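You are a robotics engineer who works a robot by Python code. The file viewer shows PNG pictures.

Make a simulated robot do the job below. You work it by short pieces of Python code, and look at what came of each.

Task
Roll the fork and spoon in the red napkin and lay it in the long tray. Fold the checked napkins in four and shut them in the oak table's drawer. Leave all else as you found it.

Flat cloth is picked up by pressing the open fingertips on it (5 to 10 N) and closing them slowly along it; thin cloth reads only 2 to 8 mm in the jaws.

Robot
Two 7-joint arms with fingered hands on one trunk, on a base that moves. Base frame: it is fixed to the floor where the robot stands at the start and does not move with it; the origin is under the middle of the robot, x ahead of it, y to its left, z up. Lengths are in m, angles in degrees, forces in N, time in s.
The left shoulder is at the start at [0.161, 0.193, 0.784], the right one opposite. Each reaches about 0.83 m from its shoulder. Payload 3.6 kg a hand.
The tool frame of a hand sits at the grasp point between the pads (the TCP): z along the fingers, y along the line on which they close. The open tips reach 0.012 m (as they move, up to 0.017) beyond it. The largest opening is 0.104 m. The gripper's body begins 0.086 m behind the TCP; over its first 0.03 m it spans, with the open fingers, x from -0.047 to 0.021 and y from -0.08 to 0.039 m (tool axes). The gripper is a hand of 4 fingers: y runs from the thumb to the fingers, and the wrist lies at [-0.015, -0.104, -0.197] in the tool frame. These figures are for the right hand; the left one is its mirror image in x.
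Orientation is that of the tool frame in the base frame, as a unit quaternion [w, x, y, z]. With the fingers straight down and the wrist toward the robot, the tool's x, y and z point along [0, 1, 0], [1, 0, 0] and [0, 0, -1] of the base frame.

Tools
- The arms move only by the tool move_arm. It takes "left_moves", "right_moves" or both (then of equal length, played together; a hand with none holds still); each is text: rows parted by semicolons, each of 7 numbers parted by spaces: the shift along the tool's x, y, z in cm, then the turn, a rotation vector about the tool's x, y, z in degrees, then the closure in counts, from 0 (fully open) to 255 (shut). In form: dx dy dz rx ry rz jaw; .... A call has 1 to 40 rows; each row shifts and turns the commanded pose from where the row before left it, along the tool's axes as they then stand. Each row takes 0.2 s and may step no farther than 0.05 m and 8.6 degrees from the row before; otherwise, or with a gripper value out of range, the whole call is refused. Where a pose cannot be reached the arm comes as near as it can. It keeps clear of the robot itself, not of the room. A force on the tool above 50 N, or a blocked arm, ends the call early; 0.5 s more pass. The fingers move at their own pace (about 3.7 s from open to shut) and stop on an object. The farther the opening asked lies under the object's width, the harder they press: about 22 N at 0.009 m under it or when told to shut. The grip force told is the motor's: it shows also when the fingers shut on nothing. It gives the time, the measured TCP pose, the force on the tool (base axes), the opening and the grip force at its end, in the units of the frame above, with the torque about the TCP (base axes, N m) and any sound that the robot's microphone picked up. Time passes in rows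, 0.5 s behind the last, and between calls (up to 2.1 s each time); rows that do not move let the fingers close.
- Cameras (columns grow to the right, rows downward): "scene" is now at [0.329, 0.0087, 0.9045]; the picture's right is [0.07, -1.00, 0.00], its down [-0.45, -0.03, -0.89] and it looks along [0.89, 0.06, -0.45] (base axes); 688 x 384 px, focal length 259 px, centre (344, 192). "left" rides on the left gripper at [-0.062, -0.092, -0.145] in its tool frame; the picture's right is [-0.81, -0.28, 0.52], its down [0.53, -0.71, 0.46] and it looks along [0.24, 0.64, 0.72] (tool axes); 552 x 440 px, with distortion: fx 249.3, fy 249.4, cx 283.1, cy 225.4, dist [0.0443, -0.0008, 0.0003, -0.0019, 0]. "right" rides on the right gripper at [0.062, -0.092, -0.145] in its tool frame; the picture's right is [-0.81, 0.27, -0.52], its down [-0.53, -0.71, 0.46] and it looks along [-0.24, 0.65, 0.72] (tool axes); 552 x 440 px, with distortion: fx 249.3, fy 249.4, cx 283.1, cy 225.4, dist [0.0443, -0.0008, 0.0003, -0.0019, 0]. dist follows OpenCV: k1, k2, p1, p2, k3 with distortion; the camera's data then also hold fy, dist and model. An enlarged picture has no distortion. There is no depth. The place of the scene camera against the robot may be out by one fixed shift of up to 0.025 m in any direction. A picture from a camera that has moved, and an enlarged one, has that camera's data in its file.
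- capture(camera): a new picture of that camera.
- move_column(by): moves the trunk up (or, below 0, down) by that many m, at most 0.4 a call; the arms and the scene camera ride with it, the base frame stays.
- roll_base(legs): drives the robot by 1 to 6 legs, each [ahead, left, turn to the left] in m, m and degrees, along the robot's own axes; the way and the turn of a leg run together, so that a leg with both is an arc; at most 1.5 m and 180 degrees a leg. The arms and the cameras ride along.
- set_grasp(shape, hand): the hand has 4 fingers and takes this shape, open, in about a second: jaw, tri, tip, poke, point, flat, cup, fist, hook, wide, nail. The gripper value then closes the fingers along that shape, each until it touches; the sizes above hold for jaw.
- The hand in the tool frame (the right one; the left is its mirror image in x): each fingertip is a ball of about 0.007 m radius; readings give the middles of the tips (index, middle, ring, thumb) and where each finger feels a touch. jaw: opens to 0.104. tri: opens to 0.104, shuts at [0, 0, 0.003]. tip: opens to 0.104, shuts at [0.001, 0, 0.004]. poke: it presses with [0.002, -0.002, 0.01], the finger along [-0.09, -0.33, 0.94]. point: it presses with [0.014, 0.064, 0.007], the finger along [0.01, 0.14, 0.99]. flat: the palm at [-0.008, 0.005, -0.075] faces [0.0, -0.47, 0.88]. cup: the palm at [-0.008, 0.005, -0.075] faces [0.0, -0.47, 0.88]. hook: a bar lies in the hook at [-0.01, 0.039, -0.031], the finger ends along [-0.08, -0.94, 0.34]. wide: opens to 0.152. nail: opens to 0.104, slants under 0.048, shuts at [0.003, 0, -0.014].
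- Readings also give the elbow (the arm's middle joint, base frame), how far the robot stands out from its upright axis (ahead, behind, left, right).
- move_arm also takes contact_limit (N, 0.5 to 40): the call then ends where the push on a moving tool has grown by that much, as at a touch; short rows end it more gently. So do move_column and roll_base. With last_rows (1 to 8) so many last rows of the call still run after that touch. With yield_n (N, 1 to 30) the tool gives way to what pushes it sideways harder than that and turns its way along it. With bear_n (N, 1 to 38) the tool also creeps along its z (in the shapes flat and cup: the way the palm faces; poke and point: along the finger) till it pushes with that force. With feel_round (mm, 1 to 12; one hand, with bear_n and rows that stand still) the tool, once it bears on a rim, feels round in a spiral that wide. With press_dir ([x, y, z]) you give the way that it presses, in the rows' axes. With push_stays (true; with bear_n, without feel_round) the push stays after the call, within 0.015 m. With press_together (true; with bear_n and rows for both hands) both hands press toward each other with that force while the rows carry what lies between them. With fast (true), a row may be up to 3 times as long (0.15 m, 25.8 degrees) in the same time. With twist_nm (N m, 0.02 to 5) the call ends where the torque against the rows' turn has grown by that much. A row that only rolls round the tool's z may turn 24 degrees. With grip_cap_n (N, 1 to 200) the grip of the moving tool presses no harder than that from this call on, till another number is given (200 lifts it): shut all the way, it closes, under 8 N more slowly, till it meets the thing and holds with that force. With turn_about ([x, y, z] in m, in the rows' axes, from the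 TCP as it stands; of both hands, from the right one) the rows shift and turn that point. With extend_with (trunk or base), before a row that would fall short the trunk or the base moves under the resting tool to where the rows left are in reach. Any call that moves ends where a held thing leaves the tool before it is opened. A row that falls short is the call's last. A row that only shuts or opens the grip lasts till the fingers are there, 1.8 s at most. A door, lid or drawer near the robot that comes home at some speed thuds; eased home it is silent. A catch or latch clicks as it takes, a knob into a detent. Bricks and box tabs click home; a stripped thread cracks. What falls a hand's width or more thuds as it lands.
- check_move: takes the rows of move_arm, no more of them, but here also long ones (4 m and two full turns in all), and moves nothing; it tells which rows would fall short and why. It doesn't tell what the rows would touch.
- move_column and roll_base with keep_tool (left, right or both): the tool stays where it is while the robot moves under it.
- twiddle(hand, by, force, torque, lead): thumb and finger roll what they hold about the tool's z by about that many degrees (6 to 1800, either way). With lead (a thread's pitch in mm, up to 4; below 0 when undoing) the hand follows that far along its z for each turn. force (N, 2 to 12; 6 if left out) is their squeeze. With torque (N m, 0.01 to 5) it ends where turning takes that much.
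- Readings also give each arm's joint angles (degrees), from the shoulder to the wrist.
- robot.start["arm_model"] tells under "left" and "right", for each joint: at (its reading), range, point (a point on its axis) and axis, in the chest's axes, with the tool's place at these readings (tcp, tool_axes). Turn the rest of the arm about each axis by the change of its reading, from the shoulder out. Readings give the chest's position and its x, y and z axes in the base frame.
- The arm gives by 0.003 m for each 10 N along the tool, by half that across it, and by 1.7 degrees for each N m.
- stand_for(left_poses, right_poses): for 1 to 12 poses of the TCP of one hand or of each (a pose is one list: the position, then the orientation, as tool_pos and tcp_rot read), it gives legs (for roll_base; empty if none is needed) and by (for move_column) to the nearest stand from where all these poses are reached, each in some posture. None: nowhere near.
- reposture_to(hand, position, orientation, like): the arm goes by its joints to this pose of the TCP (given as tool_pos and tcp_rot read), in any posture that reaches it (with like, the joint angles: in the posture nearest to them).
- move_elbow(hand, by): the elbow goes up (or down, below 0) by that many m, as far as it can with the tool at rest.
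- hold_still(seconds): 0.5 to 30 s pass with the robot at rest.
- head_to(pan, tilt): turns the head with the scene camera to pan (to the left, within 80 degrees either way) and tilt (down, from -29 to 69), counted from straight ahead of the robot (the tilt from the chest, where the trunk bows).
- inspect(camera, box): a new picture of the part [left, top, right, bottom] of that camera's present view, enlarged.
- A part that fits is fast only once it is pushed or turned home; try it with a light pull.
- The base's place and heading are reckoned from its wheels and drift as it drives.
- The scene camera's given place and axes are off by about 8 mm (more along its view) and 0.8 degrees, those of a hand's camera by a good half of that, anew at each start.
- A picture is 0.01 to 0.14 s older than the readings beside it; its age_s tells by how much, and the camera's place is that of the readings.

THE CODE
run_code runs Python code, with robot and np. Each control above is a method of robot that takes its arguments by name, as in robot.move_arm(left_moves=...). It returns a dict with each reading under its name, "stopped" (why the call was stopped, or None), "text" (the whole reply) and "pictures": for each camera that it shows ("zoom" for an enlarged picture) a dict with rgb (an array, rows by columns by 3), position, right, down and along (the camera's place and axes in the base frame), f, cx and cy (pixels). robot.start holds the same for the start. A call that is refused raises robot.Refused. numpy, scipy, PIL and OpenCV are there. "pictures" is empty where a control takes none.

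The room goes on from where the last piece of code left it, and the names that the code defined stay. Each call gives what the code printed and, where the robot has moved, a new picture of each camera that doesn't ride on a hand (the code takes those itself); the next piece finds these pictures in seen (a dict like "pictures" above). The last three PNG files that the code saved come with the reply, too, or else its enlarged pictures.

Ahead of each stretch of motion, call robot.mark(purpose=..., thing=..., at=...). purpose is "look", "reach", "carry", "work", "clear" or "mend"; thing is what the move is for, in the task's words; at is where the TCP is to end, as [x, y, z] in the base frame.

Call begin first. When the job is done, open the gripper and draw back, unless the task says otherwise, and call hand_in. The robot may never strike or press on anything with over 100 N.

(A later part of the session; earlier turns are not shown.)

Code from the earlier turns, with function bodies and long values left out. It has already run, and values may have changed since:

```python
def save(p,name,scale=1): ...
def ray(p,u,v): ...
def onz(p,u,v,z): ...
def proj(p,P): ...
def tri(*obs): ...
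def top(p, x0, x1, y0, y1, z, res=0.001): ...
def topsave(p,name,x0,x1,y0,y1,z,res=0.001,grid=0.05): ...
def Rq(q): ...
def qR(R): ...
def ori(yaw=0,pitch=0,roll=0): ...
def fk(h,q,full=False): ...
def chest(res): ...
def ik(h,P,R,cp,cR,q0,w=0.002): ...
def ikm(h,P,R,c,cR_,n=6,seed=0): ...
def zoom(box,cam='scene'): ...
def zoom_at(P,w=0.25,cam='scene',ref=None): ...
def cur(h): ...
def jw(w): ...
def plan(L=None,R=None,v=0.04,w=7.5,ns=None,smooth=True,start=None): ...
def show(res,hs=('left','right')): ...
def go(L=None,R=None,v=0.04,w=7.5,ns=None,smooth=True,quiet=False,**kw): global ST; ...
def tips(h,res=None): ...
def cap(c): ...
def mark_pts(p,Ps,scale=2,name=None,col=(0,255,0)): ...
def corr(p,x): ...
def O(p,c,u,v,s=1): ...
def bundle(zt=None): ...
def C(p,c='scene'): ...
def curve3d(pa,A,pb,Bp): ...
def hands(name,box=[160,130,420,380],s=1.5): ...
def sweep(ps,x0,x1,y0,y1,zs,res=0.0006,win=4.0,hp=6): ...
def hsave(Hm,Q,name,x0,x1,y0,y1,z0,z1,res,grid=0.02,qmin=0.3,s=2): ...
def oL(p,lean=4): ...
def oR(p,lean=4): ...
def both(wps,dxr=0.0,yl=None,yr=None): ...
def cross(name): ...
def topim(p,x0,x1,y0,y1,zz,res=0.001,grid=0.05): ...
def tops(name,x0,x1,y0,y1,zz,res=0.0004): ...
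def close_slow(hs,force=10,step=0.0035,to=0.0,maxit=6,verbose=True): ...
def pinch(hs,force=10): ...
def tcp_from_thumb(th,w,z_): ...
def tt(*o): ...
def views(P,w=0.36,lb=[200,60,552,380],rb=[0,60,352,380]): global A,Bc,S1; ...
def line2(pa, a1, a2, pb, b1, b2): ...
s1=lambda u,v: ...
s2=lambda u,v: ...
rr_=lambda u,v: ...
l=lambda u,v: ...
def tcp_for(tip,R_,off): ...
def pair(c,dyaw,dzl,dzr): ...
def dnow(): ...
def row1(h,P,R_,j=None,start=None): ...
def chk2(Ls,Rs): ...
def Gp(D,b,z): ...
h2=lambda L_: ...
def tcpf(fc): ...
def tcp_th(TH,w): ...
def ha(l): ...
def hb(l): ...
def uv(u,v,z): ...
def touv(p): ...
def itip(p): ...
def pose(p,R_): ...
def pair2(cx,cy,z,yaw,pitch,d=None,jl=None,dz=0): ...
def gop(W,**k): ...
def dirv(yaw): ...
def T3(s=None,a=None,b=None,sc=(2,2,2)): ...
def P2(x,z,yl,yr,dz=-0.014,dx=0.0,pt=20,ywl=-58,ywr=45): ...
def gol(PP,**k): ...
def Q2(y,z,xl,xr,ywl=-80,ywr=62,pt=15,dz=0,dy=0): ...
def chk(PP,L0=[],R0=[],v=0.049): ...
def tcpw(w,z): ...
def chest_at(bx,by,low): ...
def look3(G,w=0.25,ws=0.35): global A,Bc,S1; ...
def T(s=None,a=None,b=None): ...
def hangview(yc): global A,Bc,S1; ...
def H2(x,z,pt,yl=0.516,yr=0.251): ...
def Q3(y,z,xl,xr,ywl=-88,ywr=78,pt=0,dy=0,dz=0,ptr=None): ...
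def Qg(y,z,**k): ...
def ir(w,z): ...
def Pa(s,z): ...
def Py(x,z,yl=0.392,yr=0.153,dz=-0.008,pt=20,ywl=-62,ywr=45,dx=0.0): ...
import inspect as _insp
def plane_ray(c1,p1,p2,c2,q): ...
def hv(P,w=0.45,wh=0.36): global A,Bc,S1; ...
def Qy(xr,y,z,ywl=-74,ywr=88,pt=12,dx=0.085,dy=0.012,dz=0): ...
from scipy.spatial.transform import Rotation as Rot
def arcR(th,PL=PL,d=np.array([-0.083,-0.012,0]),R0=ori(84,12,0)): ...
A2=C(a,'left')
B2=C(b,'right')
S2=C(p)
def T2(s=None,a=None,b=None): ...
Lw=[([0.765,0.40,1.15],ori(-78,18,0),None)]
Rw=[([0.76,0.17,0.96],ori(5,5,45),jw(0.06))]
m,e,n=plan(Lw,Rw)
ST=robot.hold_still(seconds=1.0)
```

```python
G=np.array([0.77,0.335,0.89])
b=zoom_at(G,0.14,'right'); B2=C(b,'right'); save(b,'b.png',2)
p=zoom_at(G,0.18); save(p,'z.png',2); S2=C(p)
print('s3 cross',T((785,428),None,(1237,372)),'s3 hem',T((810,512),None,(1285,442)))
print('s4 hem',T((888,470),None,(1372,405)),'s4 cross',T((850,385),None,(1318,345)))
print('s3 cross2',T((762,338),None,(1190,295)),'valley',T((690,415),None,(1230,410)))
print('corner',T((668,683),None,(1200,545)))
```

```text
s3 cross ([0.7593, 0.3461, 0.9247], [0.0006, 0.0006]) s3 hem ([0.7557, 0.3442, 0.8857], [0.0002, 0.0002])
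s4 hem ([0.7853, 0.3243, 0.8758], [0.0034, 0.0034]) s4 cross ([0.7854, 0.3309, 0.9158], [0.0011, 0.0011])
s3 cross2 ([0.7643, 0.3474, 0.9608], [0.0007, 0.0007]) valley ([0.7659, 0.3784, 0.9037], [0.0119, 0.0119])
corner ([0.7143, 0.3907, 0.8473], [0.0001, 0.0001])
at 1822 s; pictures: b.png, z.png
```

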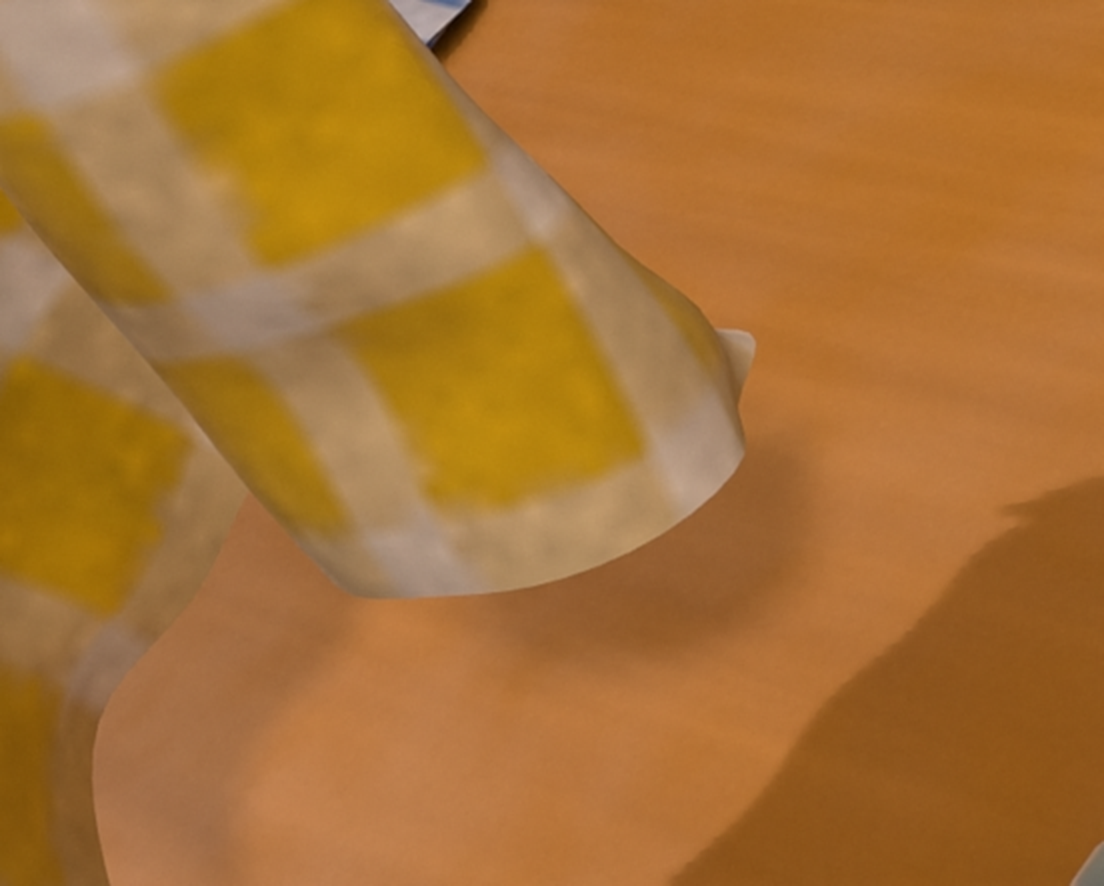

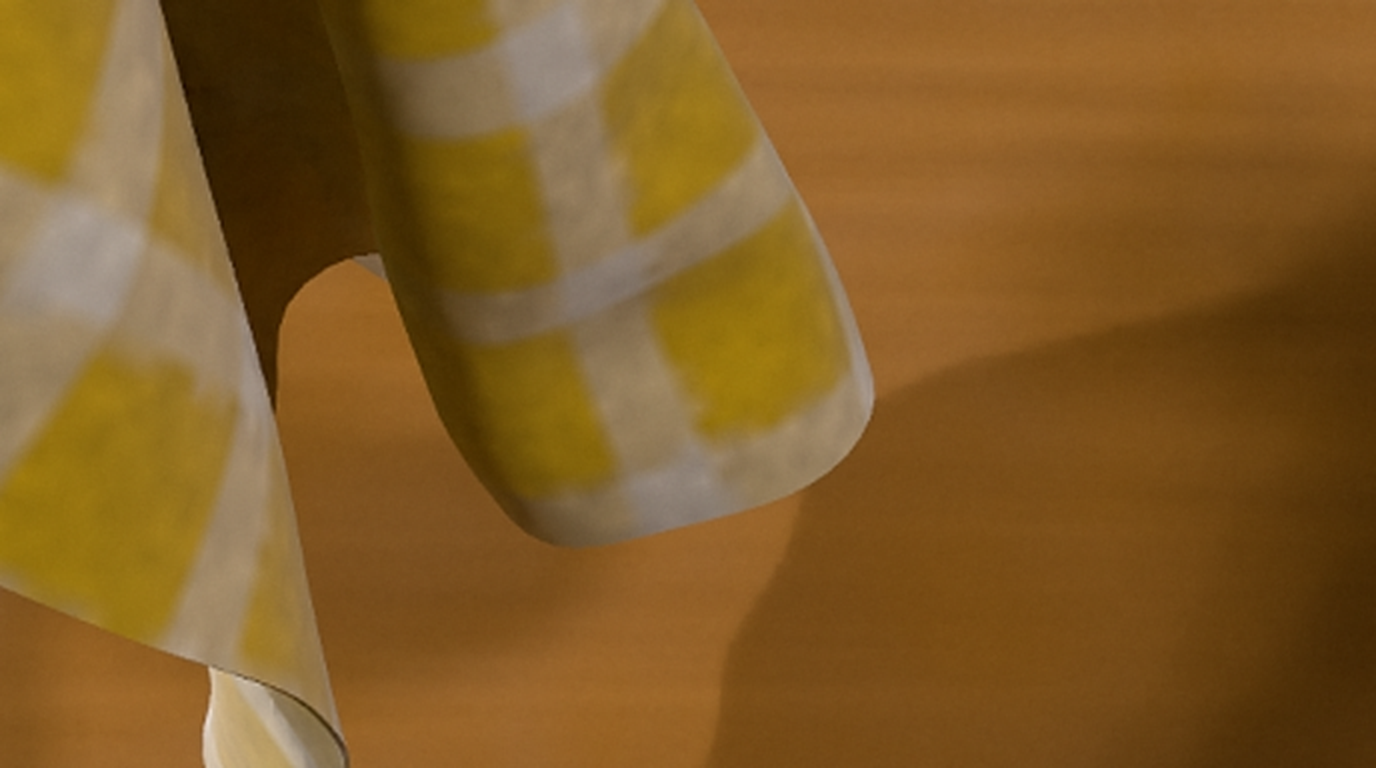

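```python
Rg=ori(-17,0,52); Pg=np.array([0.782,0.343,0.903]); zg=Rg.apply([0,0,1])
robot.mark(purpose='reach',thing='yellow checked napkin',at=Pg.tolist())
W=[(Pg-0.055*zg,Rg,jw(0.078)),(Pg,Rg,jw(0.074))]
m,e,n=plan(R=W,ns=[5,4]); t=robot.check_move(**m)['text']; print(t[:400])
if 'every row' in t[:40]:
    r=go(R=W,ns=[5,4]); print(tips('right'))
    G=np.array([0.775,0.34,0.90])
    b=zoom_at(G,0.2,'right'); B2=C(b,'right'); save(b,'b.png',2)
    p=zoom_at(G,0.25); save(p,'z.png',2); S2=C(p)
```

```text
every row is in reach
right fingertips at the last pose, as now bent (base frame): [[0.82, 0.339, 0.905], [0.817, 0.329, 0.892], [0.814, 0.315, 0.881], [0.747, 0.357, 0.901]]
t 1824.7 stopped: None
right [0.7824, 0.343, 0.9033] ypr [-16.9  -0.   52.1] F [0.2, -1.2, 0.1] w 0.0738 g 0.1 q [41, 5, -47, 87, -3, -43, 93]
  > right joints allow a turn about the tool's z of: [80.0, -130.0]
  > stops so far: 1, the hardest at 62 N
[[0.8269 0.3367 0.9051]
 [0.8244 0.3267 0.8914]
 [0.8206 0.3149 0.8802]
 [0.7389 0.3587 0.9017]]
at 1825 s; pictures: scene, b.png, z.png
```

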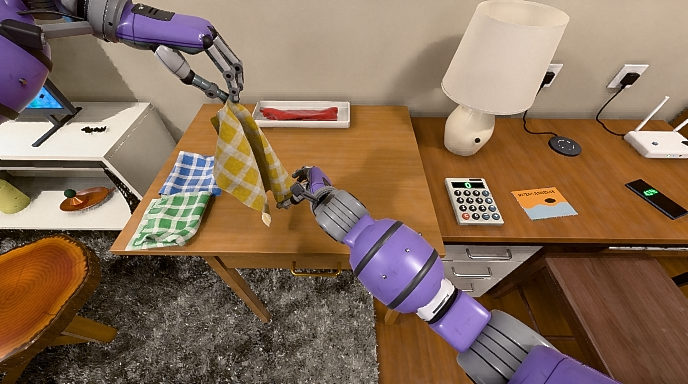

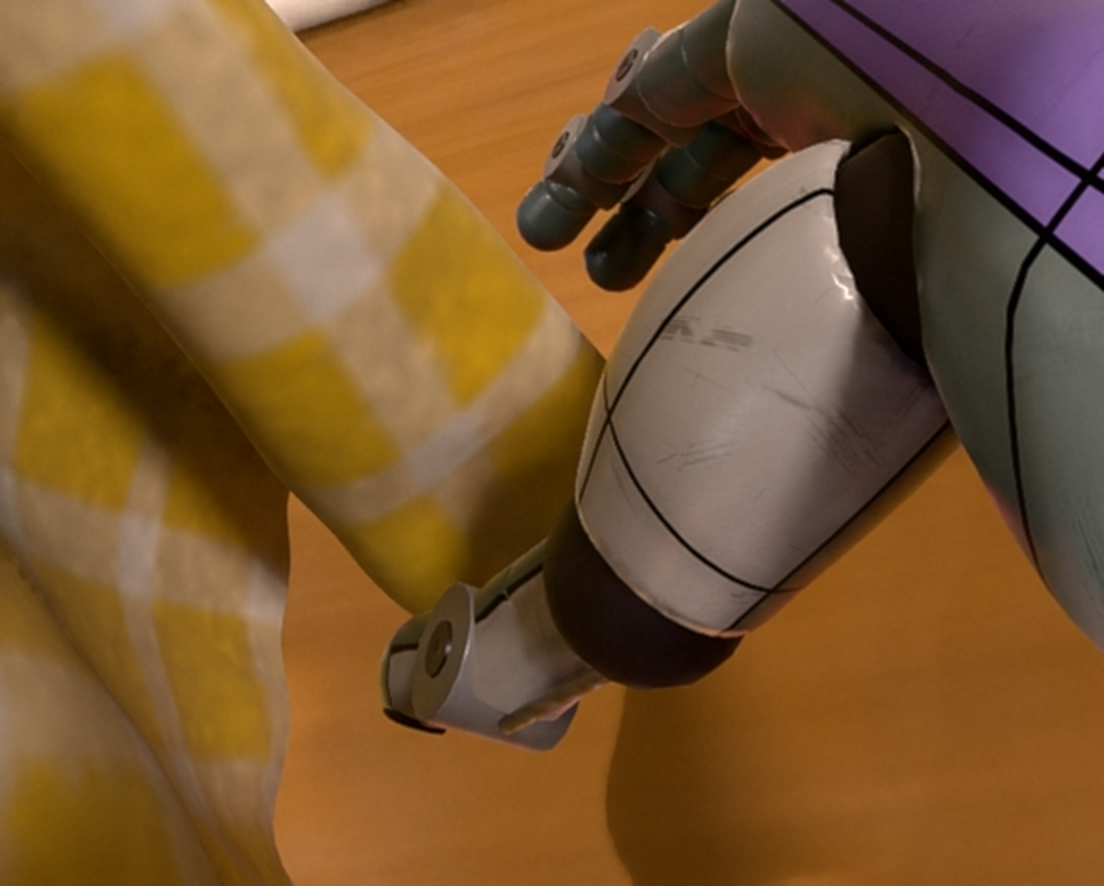

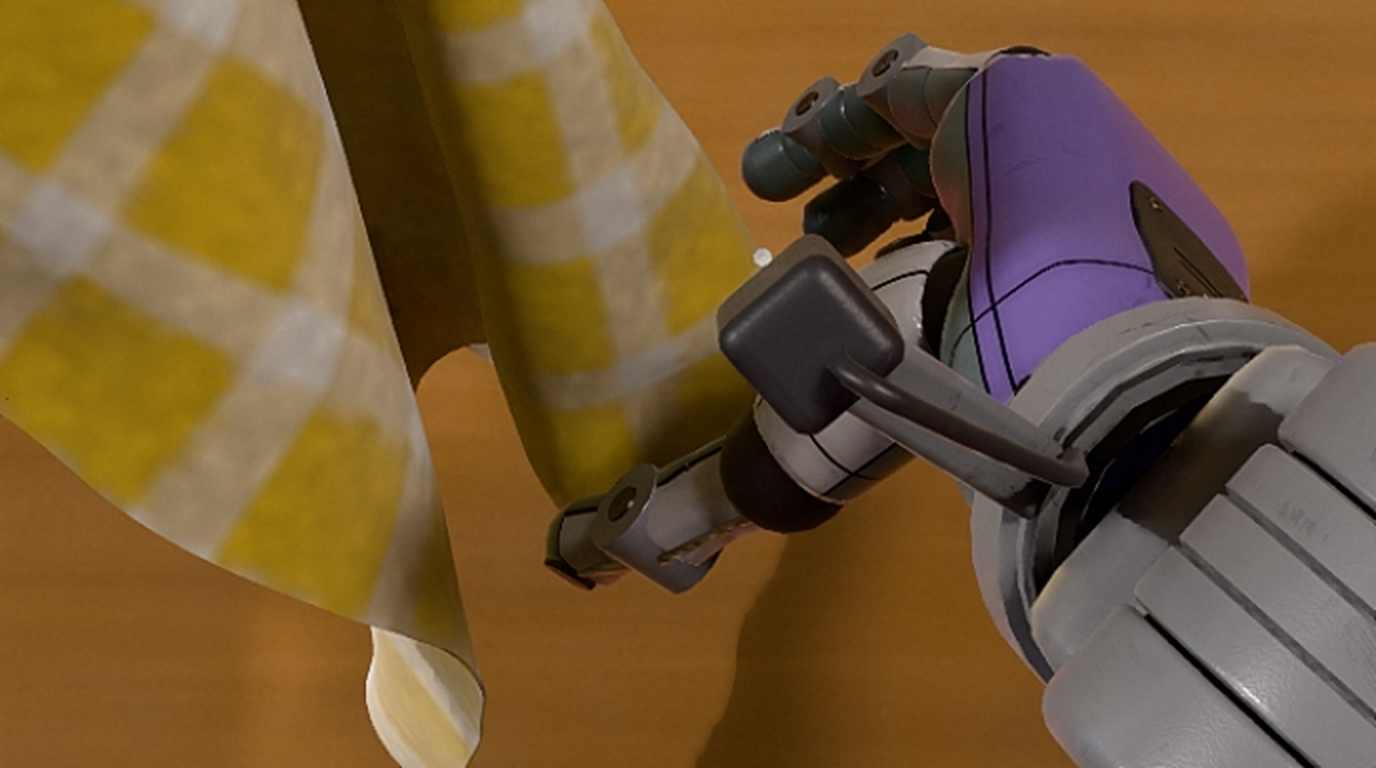

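```python
r=go(R=[(None,None,255),(None,None,255)],ns=[12,4],smooth=False,grip_cap_n=20)
print(ST['right_fingertips'])
b=zoom_at(G,0.2,'right'); B2=C(b,'right'); save(b,'b.png',2)
p=zoom_at(G,0.25); save(p,'z.png',2); S2=C(p)
```

```text
t 1829.4 stopped: None
right [0.7819, 0.3427, 0.9025] ypr [-16.9  -0.   52. ] F [0.2, -1.1, 0.2] w 0.005 g 19.7 q [41, 5, -47, 87, -3, -43, 93]
  > left_mean force: [0.41, 0.48, 0.26]
  > right_mean force: [0.12, -1.15, 0.1]
  > right joints allow a turn about the tool's z of: [80.0, -130.0]
  > stops so far: 1, the hardest at 62 N
[[0.0064, 0.0113, 0.0035], [-0.0102, 0.0093, 0.0036], [-0.0279, 0.0052, -0.0003], [0.002, -0.0012, 0.0006]]
at 1830 s; pictures: scene, b.png, z.png
```

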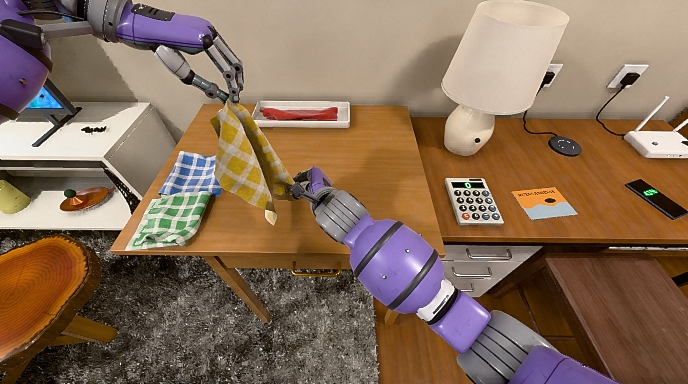

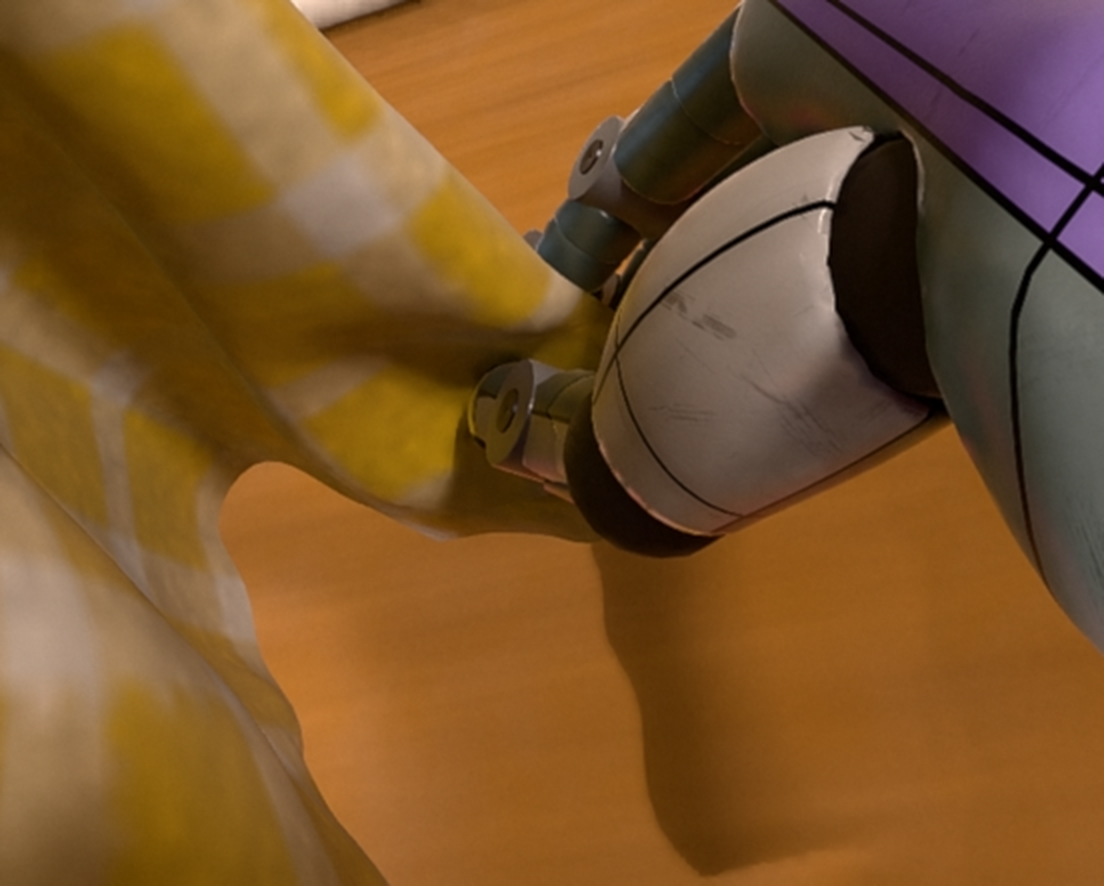

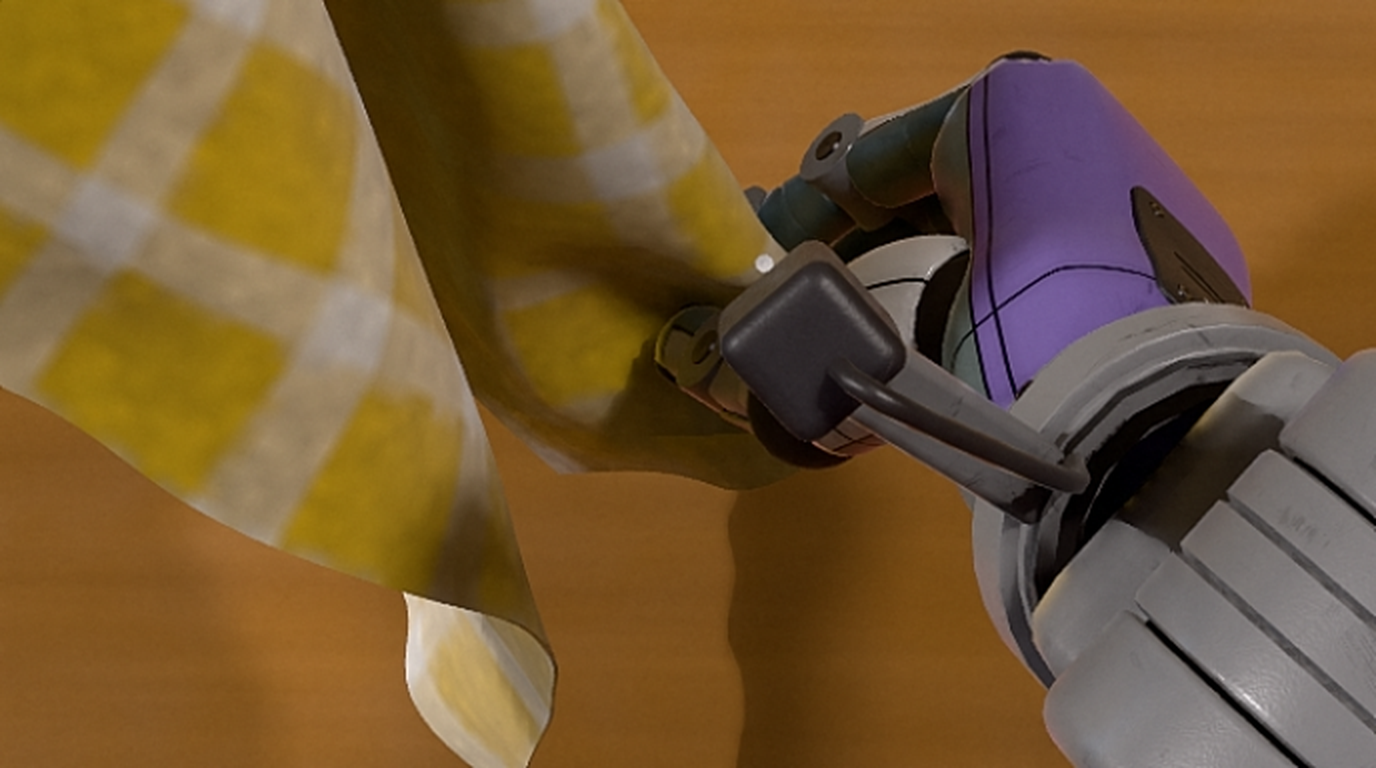

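```python
robot.mark(purpose='work',thing='yellow checked napkin',at=[0.765,0.172,1.03])
PP=[(([0.765,0.42,1.13],ori(-78,16,0),None),([0.775,0.246,0.956],ori(-2,6,28),None)),
    (([0.765,0.42,1.04],ori(-78,12,0),None),([0.765,0.172,1.03],ori(10,12,0),None))]
r=gol(PP,ns=[5,6])
print(ST['left_fingertips'],ST['right_fingertips'])
hv([0.765,0.30,0.95],0.55,0.42)
```

```text
t 1833.0 stopped: None
left [0.765, 0.4205, 1.0395] ypr [-77.9  11.6   0.2] F [0.0, 0.2, 0.7] w 0.0034 g 19.7 q [74, 50, -47, 80, 108, -76, -61]
right [0.7643, 0.1721, 1.0303] ypr [10.1 12.2 -0.3] F [-0.1, -1.0, 0.1] w 0.005 g 20.1 q [69, 30, -58, 117, 21, -86, 56]
  > left joints allow a turn about the tool's z of: [110.0, -220.0]
  > right joints allow a turn about the tool's z of: [40.0, -220.0]
  > stops so far: 1, the hardest at 62 N
[[-0.0053, 0.0109, 0.0036], [0.0113, 0.0085, 0.0028], [0.0286, 0.0051, 0.0009], [-0.0006, -0.0012, 0.0017]] [[0.0076, 0.0119, 0.0054], [-0.0102, 0.0079, 0.0029], [-0.0279, 0.0052, -0.0003], [0.003, -0.0015, 0.0003]]
at 1834 s; pictures: scene, z.png, h.png
```

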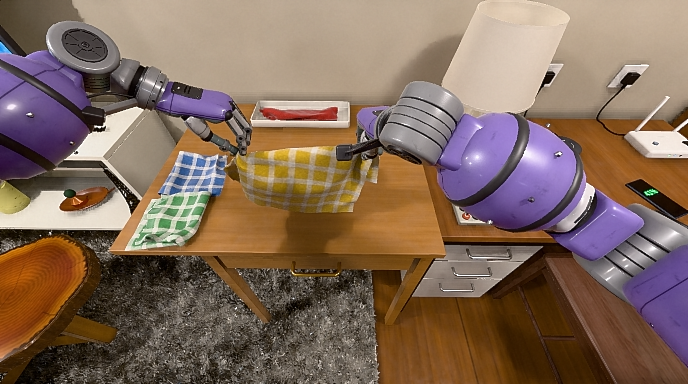

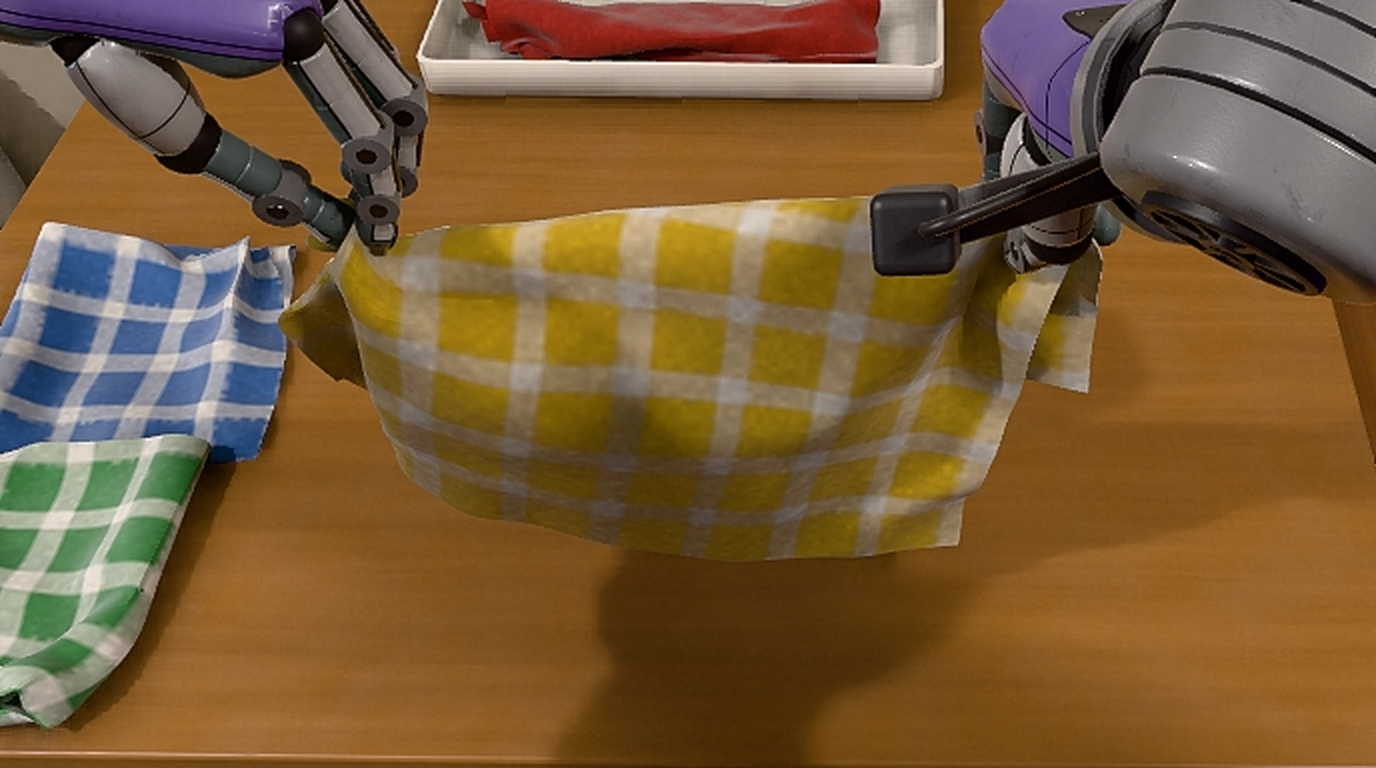

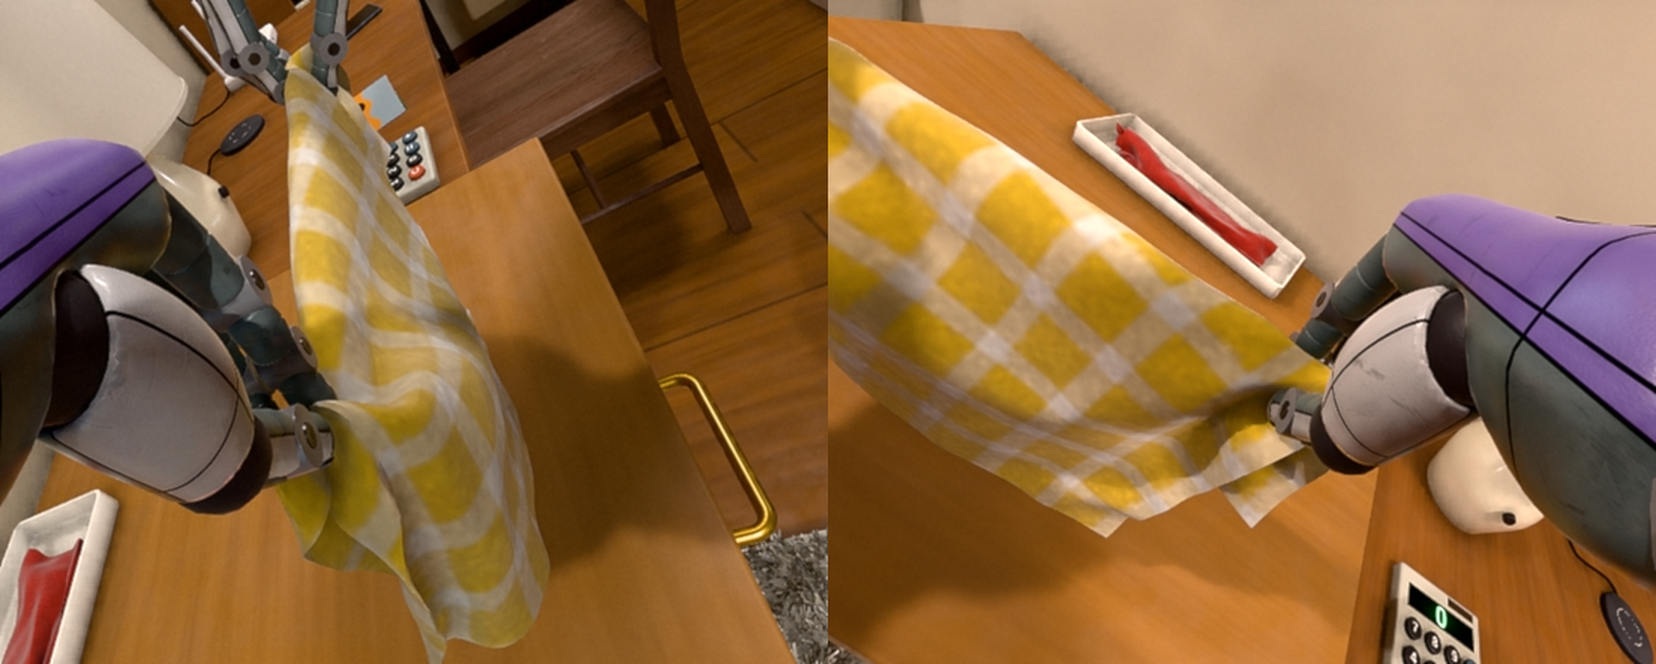

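```python
print('top right corner',T((958,545),None,(1107,537)),'lower right corner',T((1088,392),None,(1252,527)))
for s,b in [((745,310),(995,345)),((850,325),(1105,360)),((828,405),(1055,410)),((730,385),(995,345)),((760,215),(1095,230)),((745,310),(1040,295)),((850,325),(1115,362))]:
    print(s,b,T(s,None,b))
G=np.array([0.76,0.19,0.96])
b=zoom_at(G,0.22,'right'); B2=C(b,'right'); save(b,'b.png',2)
p=zoom_at([0.76,0.30,0.96],0.38); save(p,'z.png',2); S2=C(p)
a=zoom_at([0.75,0.43,0.94],0.24,'left'); A2=C(a,'left'); save(a,'a.png',2)
```

```text
top right corner ([0.7653, 0.193, 0.8418], [0.0005, 0.0005]) lower right corner ([0.7563, 0.145, 0.9607], [0.0002, 0.0002])
(745, 310) (995, 345) ([0.7154, 0.2646, 1.0367], [0.0088, 0.0088])
(850, 325) (1105, 360) ([0.7406, 0.2383, 1.0149], [0.0016, 0.0016])
(828, 405) (1055, 410) ([0.7428, 0.2479, 0.9671], [0.0005, 0.0005])
(730, 385) (995, 345) ([0.7504, 0.2859, 0.9689], [0.0003, 0.0003])
(760, 215) (1095, 230) ([0.7599, 0.2686, 1.0467], [0.001, 0.001])
(745, 310) (1040, 295) ([0.7554, 0.2773, 1.0057], [0.0001, 0.0001])
(850, 325) (1115, 362) ([0.7552, 0.2391, 0.9993], [0.001, 0.001])
at 1835 s; pictures: b.png, z.png, a.png
```

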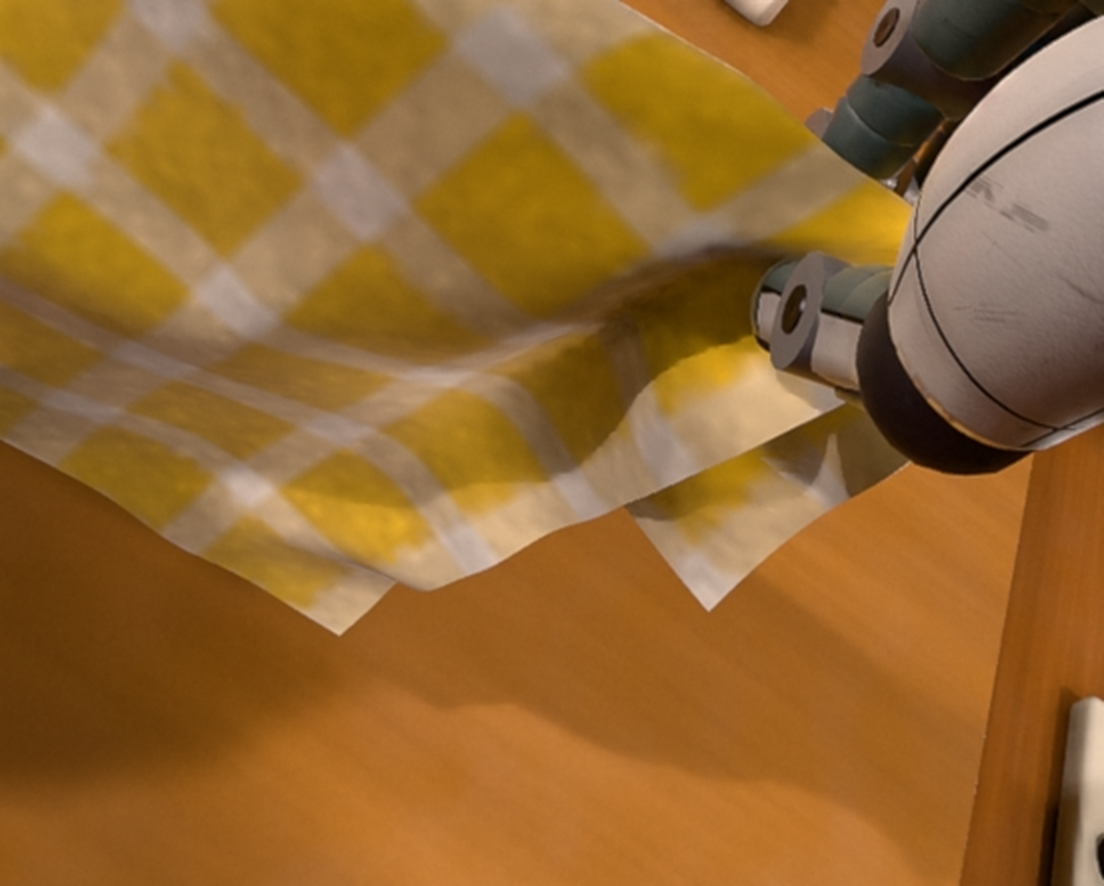

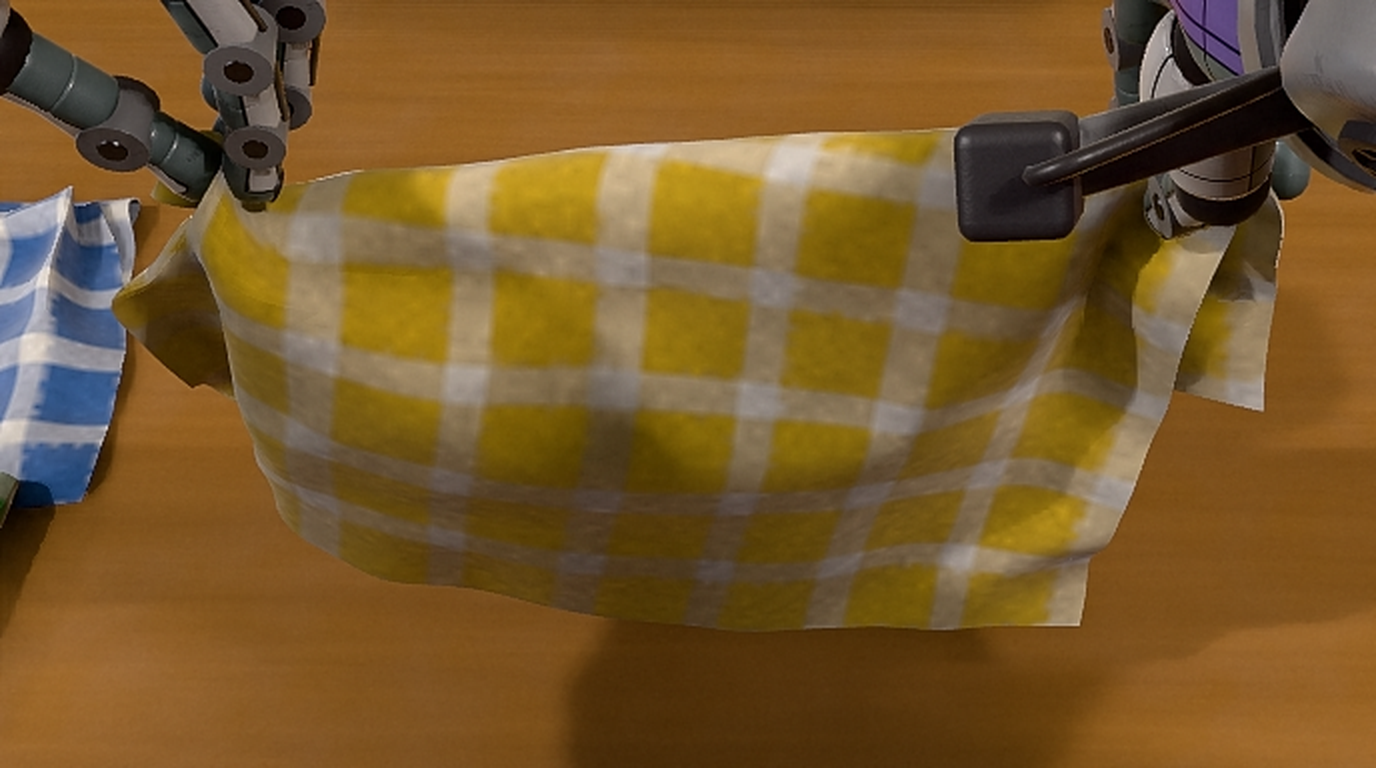

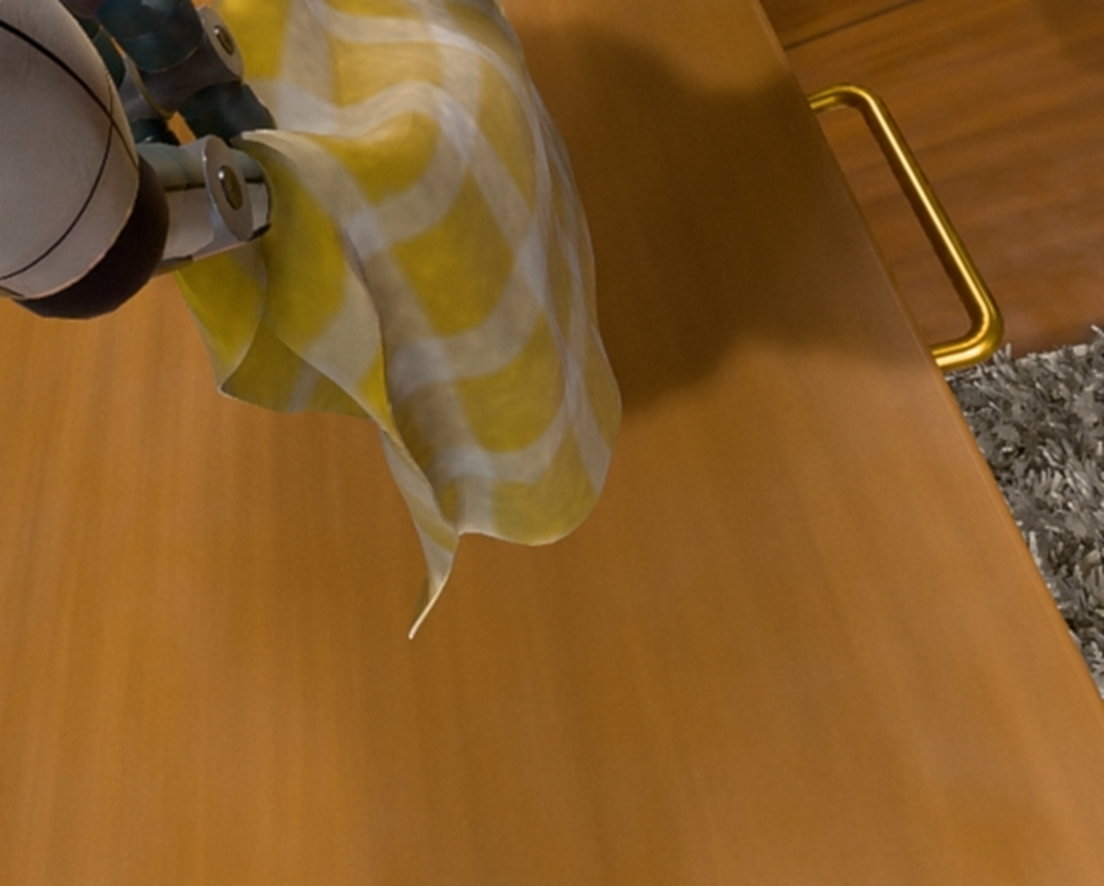

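```python
robot.mark(purpose='mend',thing='yellow checked napkin',at=[0.80,0.33,1.20])
PP=[(([0.775,0.38,1.17],ori(-65,20,0),None),([0.775,0.21,1.0],ori(5,10,25),None))]
r=gol(PP,ns=[6])
r=go(R=[(None,None,jw(0.035))],ns=[1],quiet=True)
HS=Rot.from_matrix(np.array([[0,0,1],[0,-1,0],[1,0,0]],float))  # handshake: z ahead, y to the right, x up
def hs(az,el,roll=0): return Rot.from_euler('z',az,degrees=True)*Rot.from_euler('y',-el,degrees=True)*Rot.from_euler('x',roll,degrees=True)*HS
print(np.round(hs(0,0).as_matrix(),2))
Lw=[([0.785,0.365,1.19],ori(-50,22,0),None),([0.80,0.33,1.21],ori(5,28,0),None)]
Rw=[([0.76,0.17,1.02],ori(20,25,25),jw(0.05)),([0.70,0.16,1.0],hs(45,0,-25),jw(0.05))]
m,e,n=plan(Lw,Rw,ns=[3,10]); print(n,robot.check_move(**m)['text'][:700])
hv([0.78,0.33,1.02],0.5,0.4)
```

```text
t 1836.5 stopped: None
left [0.7758, 0.3809, 1.1706] ypr [-64.9  20.2  -0.1] F [0.4, 0.9, 0.0] w 0.0034 g 19.9 q [82, 53, -43, 91, 107, -69, -35]
right [0.7751, 0.2103, 1.0002] ypr [ 4.8  9.9 25.4] F [0.1, -0.6, 0.8] w 0.005 g 19.8 q [59, 31, -51, 110, 28, -63, 63]
  > left joints allow a turn about the tool's z of: [130.0, -220.0]
  > right joints allow a turn about the tool's z of: [130.0, -40.0]
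  > stops so far: 1, the hardest at 62 N
[[ 0.  0.  1.]
 [ 0. -1.  0.]
 [ 1.  0.  0.]]
13 every row is in reach
left fingertips at the last pose, as now bent (base frame): [[0.812, 0.326, 1.211], [0.808, 0.342, 1.211], [0.802, 0.358, 1.212], [0.8, 0.329, 1.209]]
right fingertips at the last pose, as now bent (base frame): [[0.718, 0.148, 1.016], [0.723, 0.143, 1.001], [0.725, 0.136, 0.986], [0.686, 0.179, 0.989]]
at 1839 s; pictures: scene, z.png, h.png
```

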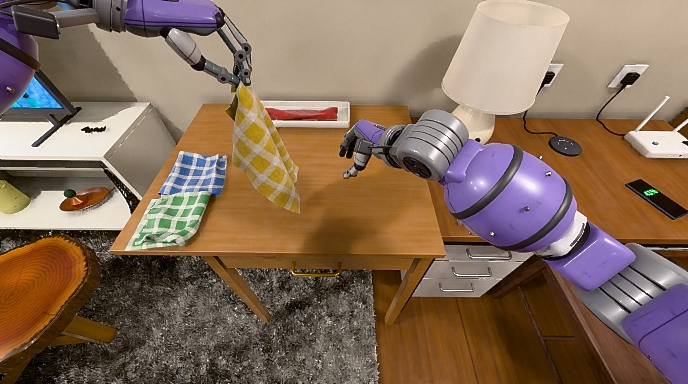

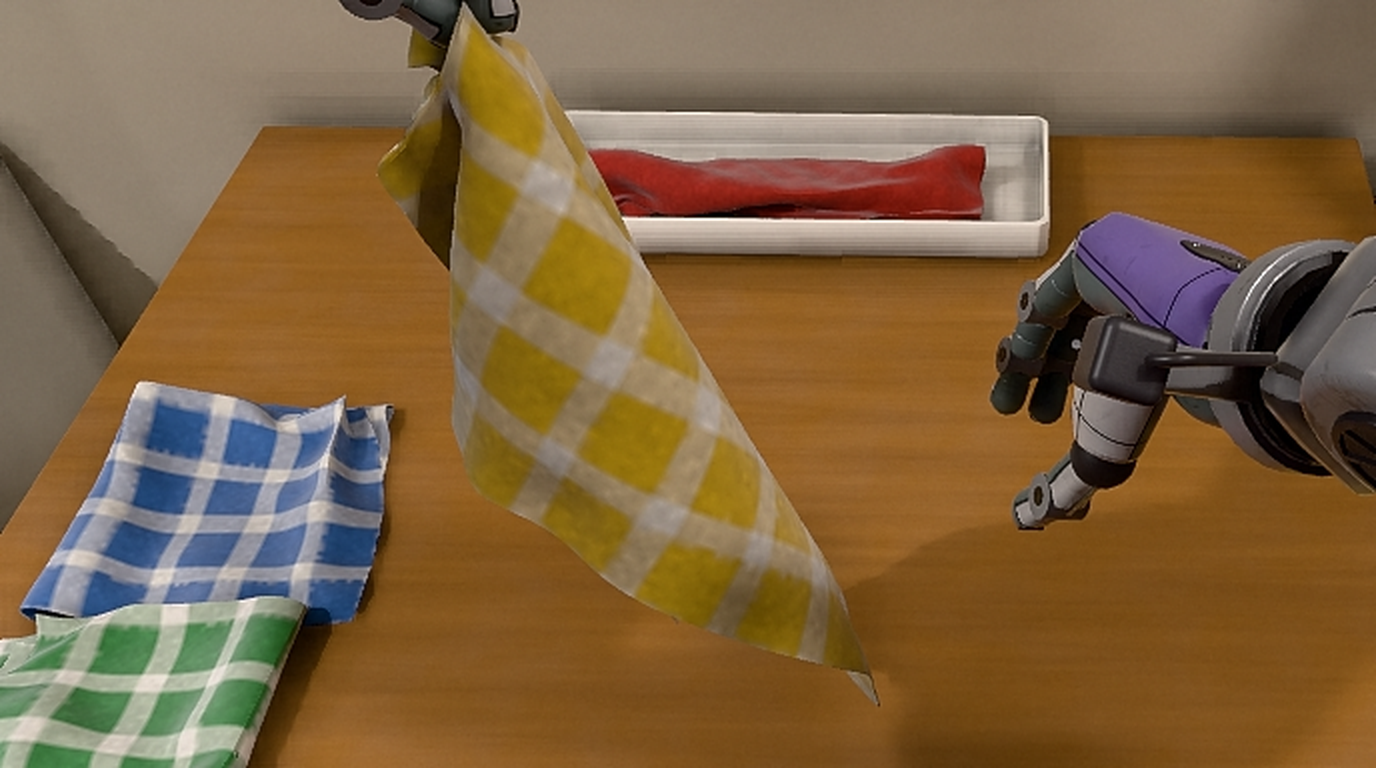

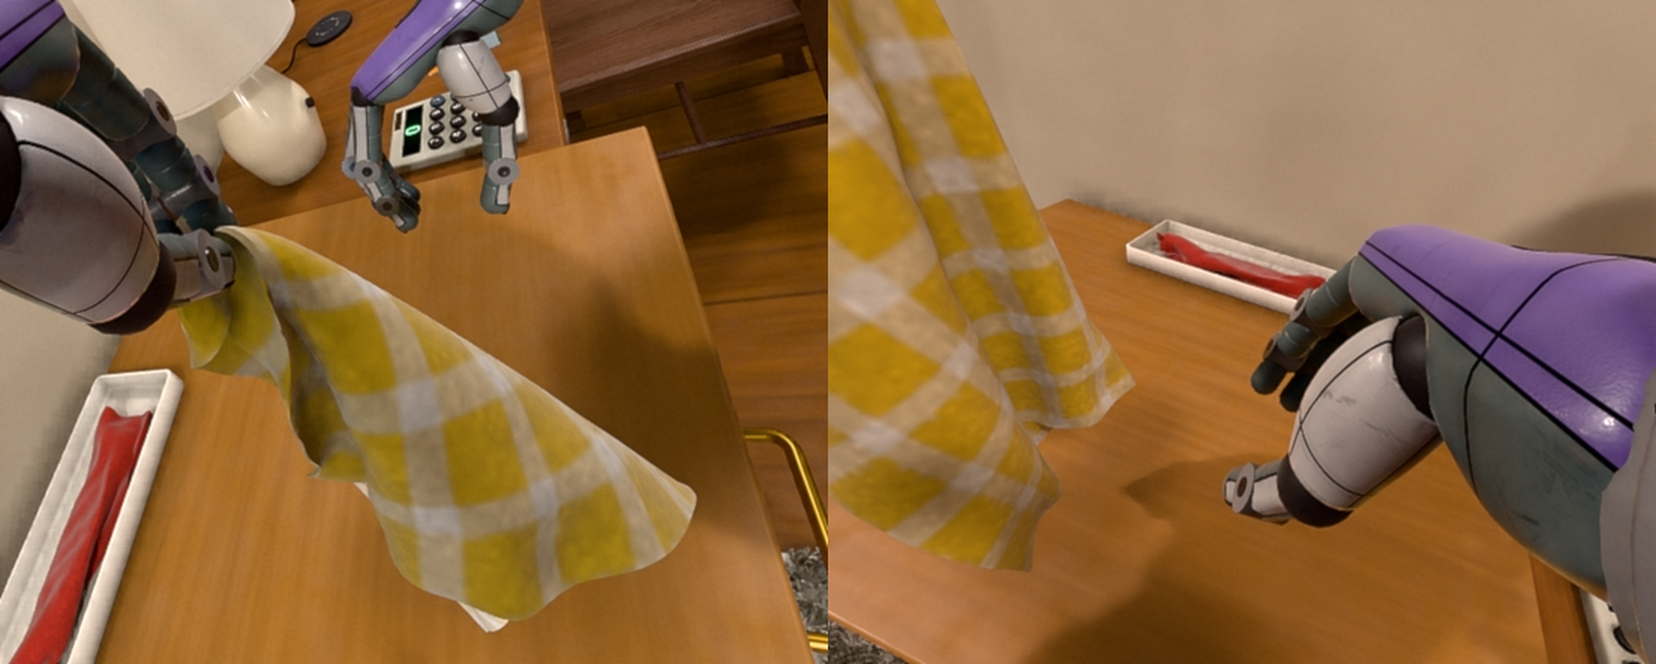

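```python
for s in [(490,295),(550,455),(610,365),(660,520),(525,512),(625,592),(545,185)]:
    best=[]
    for a_ in [(420,400),(440,520),(520,400),(545,490),(620,470),(548,598),(660,558),(447,600),(375,305),(665,520)]:
        P_,e_=T(s,a_); best.append((e_[0],a_,P_))
    best.sort(); print(s,best[:2])
print(T((878,705),None,(1030,570)))
```

```text
(490, 295) [(0.0011, (420, 400), [0.7466, 0.3827, 1.0899]), (0.0117, (520, 400), [0.7216, 0.38, 1.0989])]
(550, 455) [(0.004, (440, 520), [0.7736, 0.3905, 0.9989]), (0.0044, (520, 400), [0.7237, 0.3663, 1.0485])]
(610, 365) [(0.0004, (420, 400), [0.7676, 0.3587, 1.0441]), (0.0134, (520, 400), [0.7354, 0.3568, 1.0581])]
(660, 520) [(0.0038, (440, 520), [0.803, 0.3673, 0.9313]), (0.0043, (520, 400), [0.7378, 0.3417, 1.0022])]
(525, 512) [(0.0026, (620, 470), [0.7045, 0.3782, 1.0331]), (0.0041, (545, 490), [0.7271, 0.3839, 1.0167])]
(625, 592) [(0.002, (620, 470), [0.7131, 0.3574, 0.9828]), (0.0057, (548, 598), [0.7663, 0.3848, 0.9147])]
(545, 185) [(0.0061, (375, 305), [0.7544, 0.3611, 1.1196]), (0.0205, (420, 400), [0.7566, 0.374, 1.1046])]
([0.7016, 0.2731, 0.9437], [0.0089, 0.0089])
at 1839 s; pictures: none, as the robot has not moved
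```

```python
Lw=[([0.785,0.365,1.19],ori(-50,22,0),None),([0.80,0.35,1.21],ori(5,28,0),None)]
Rw=[([0.76,0.17,1.02],ori(20,25,25),jw(0.05)),([0.70,0.17,1.0],hs(45,0,-25),jw(0.05))]
r=go(Lw,Rw,ns=[3,11])
ST=robot.hold_still(seconds=1.0)
hv([0.78,0.31,1.04],0.5,0.4)
```

```text
t 1845.8 stopped: None
left [0.7996, 0.3499, 1.21] ypr [ 4.9 28.   0.1] F [0.5, 0.5, 0.4] w 0.0034 g 20.3 q [90, 42, -56, 122, 27, -93, 63]
right [0.7005, 0.1706, 1.0006] ypr [-44.9  25.2  89.9] F [0.5, -1.1, 0.3] w 0.0484 g 0.1 q [3, 10, -24, 109, 53, 20, 18]
  > left joints allow a turn about the tool's z of: [230.0, -30.0]
  > right joints allow a turn about the tool's z of: [10.0, -200.0]
  > stops so far: 1, the hardest at 62 N
at 1847 s; pictures: scene, z.png, h.png
```

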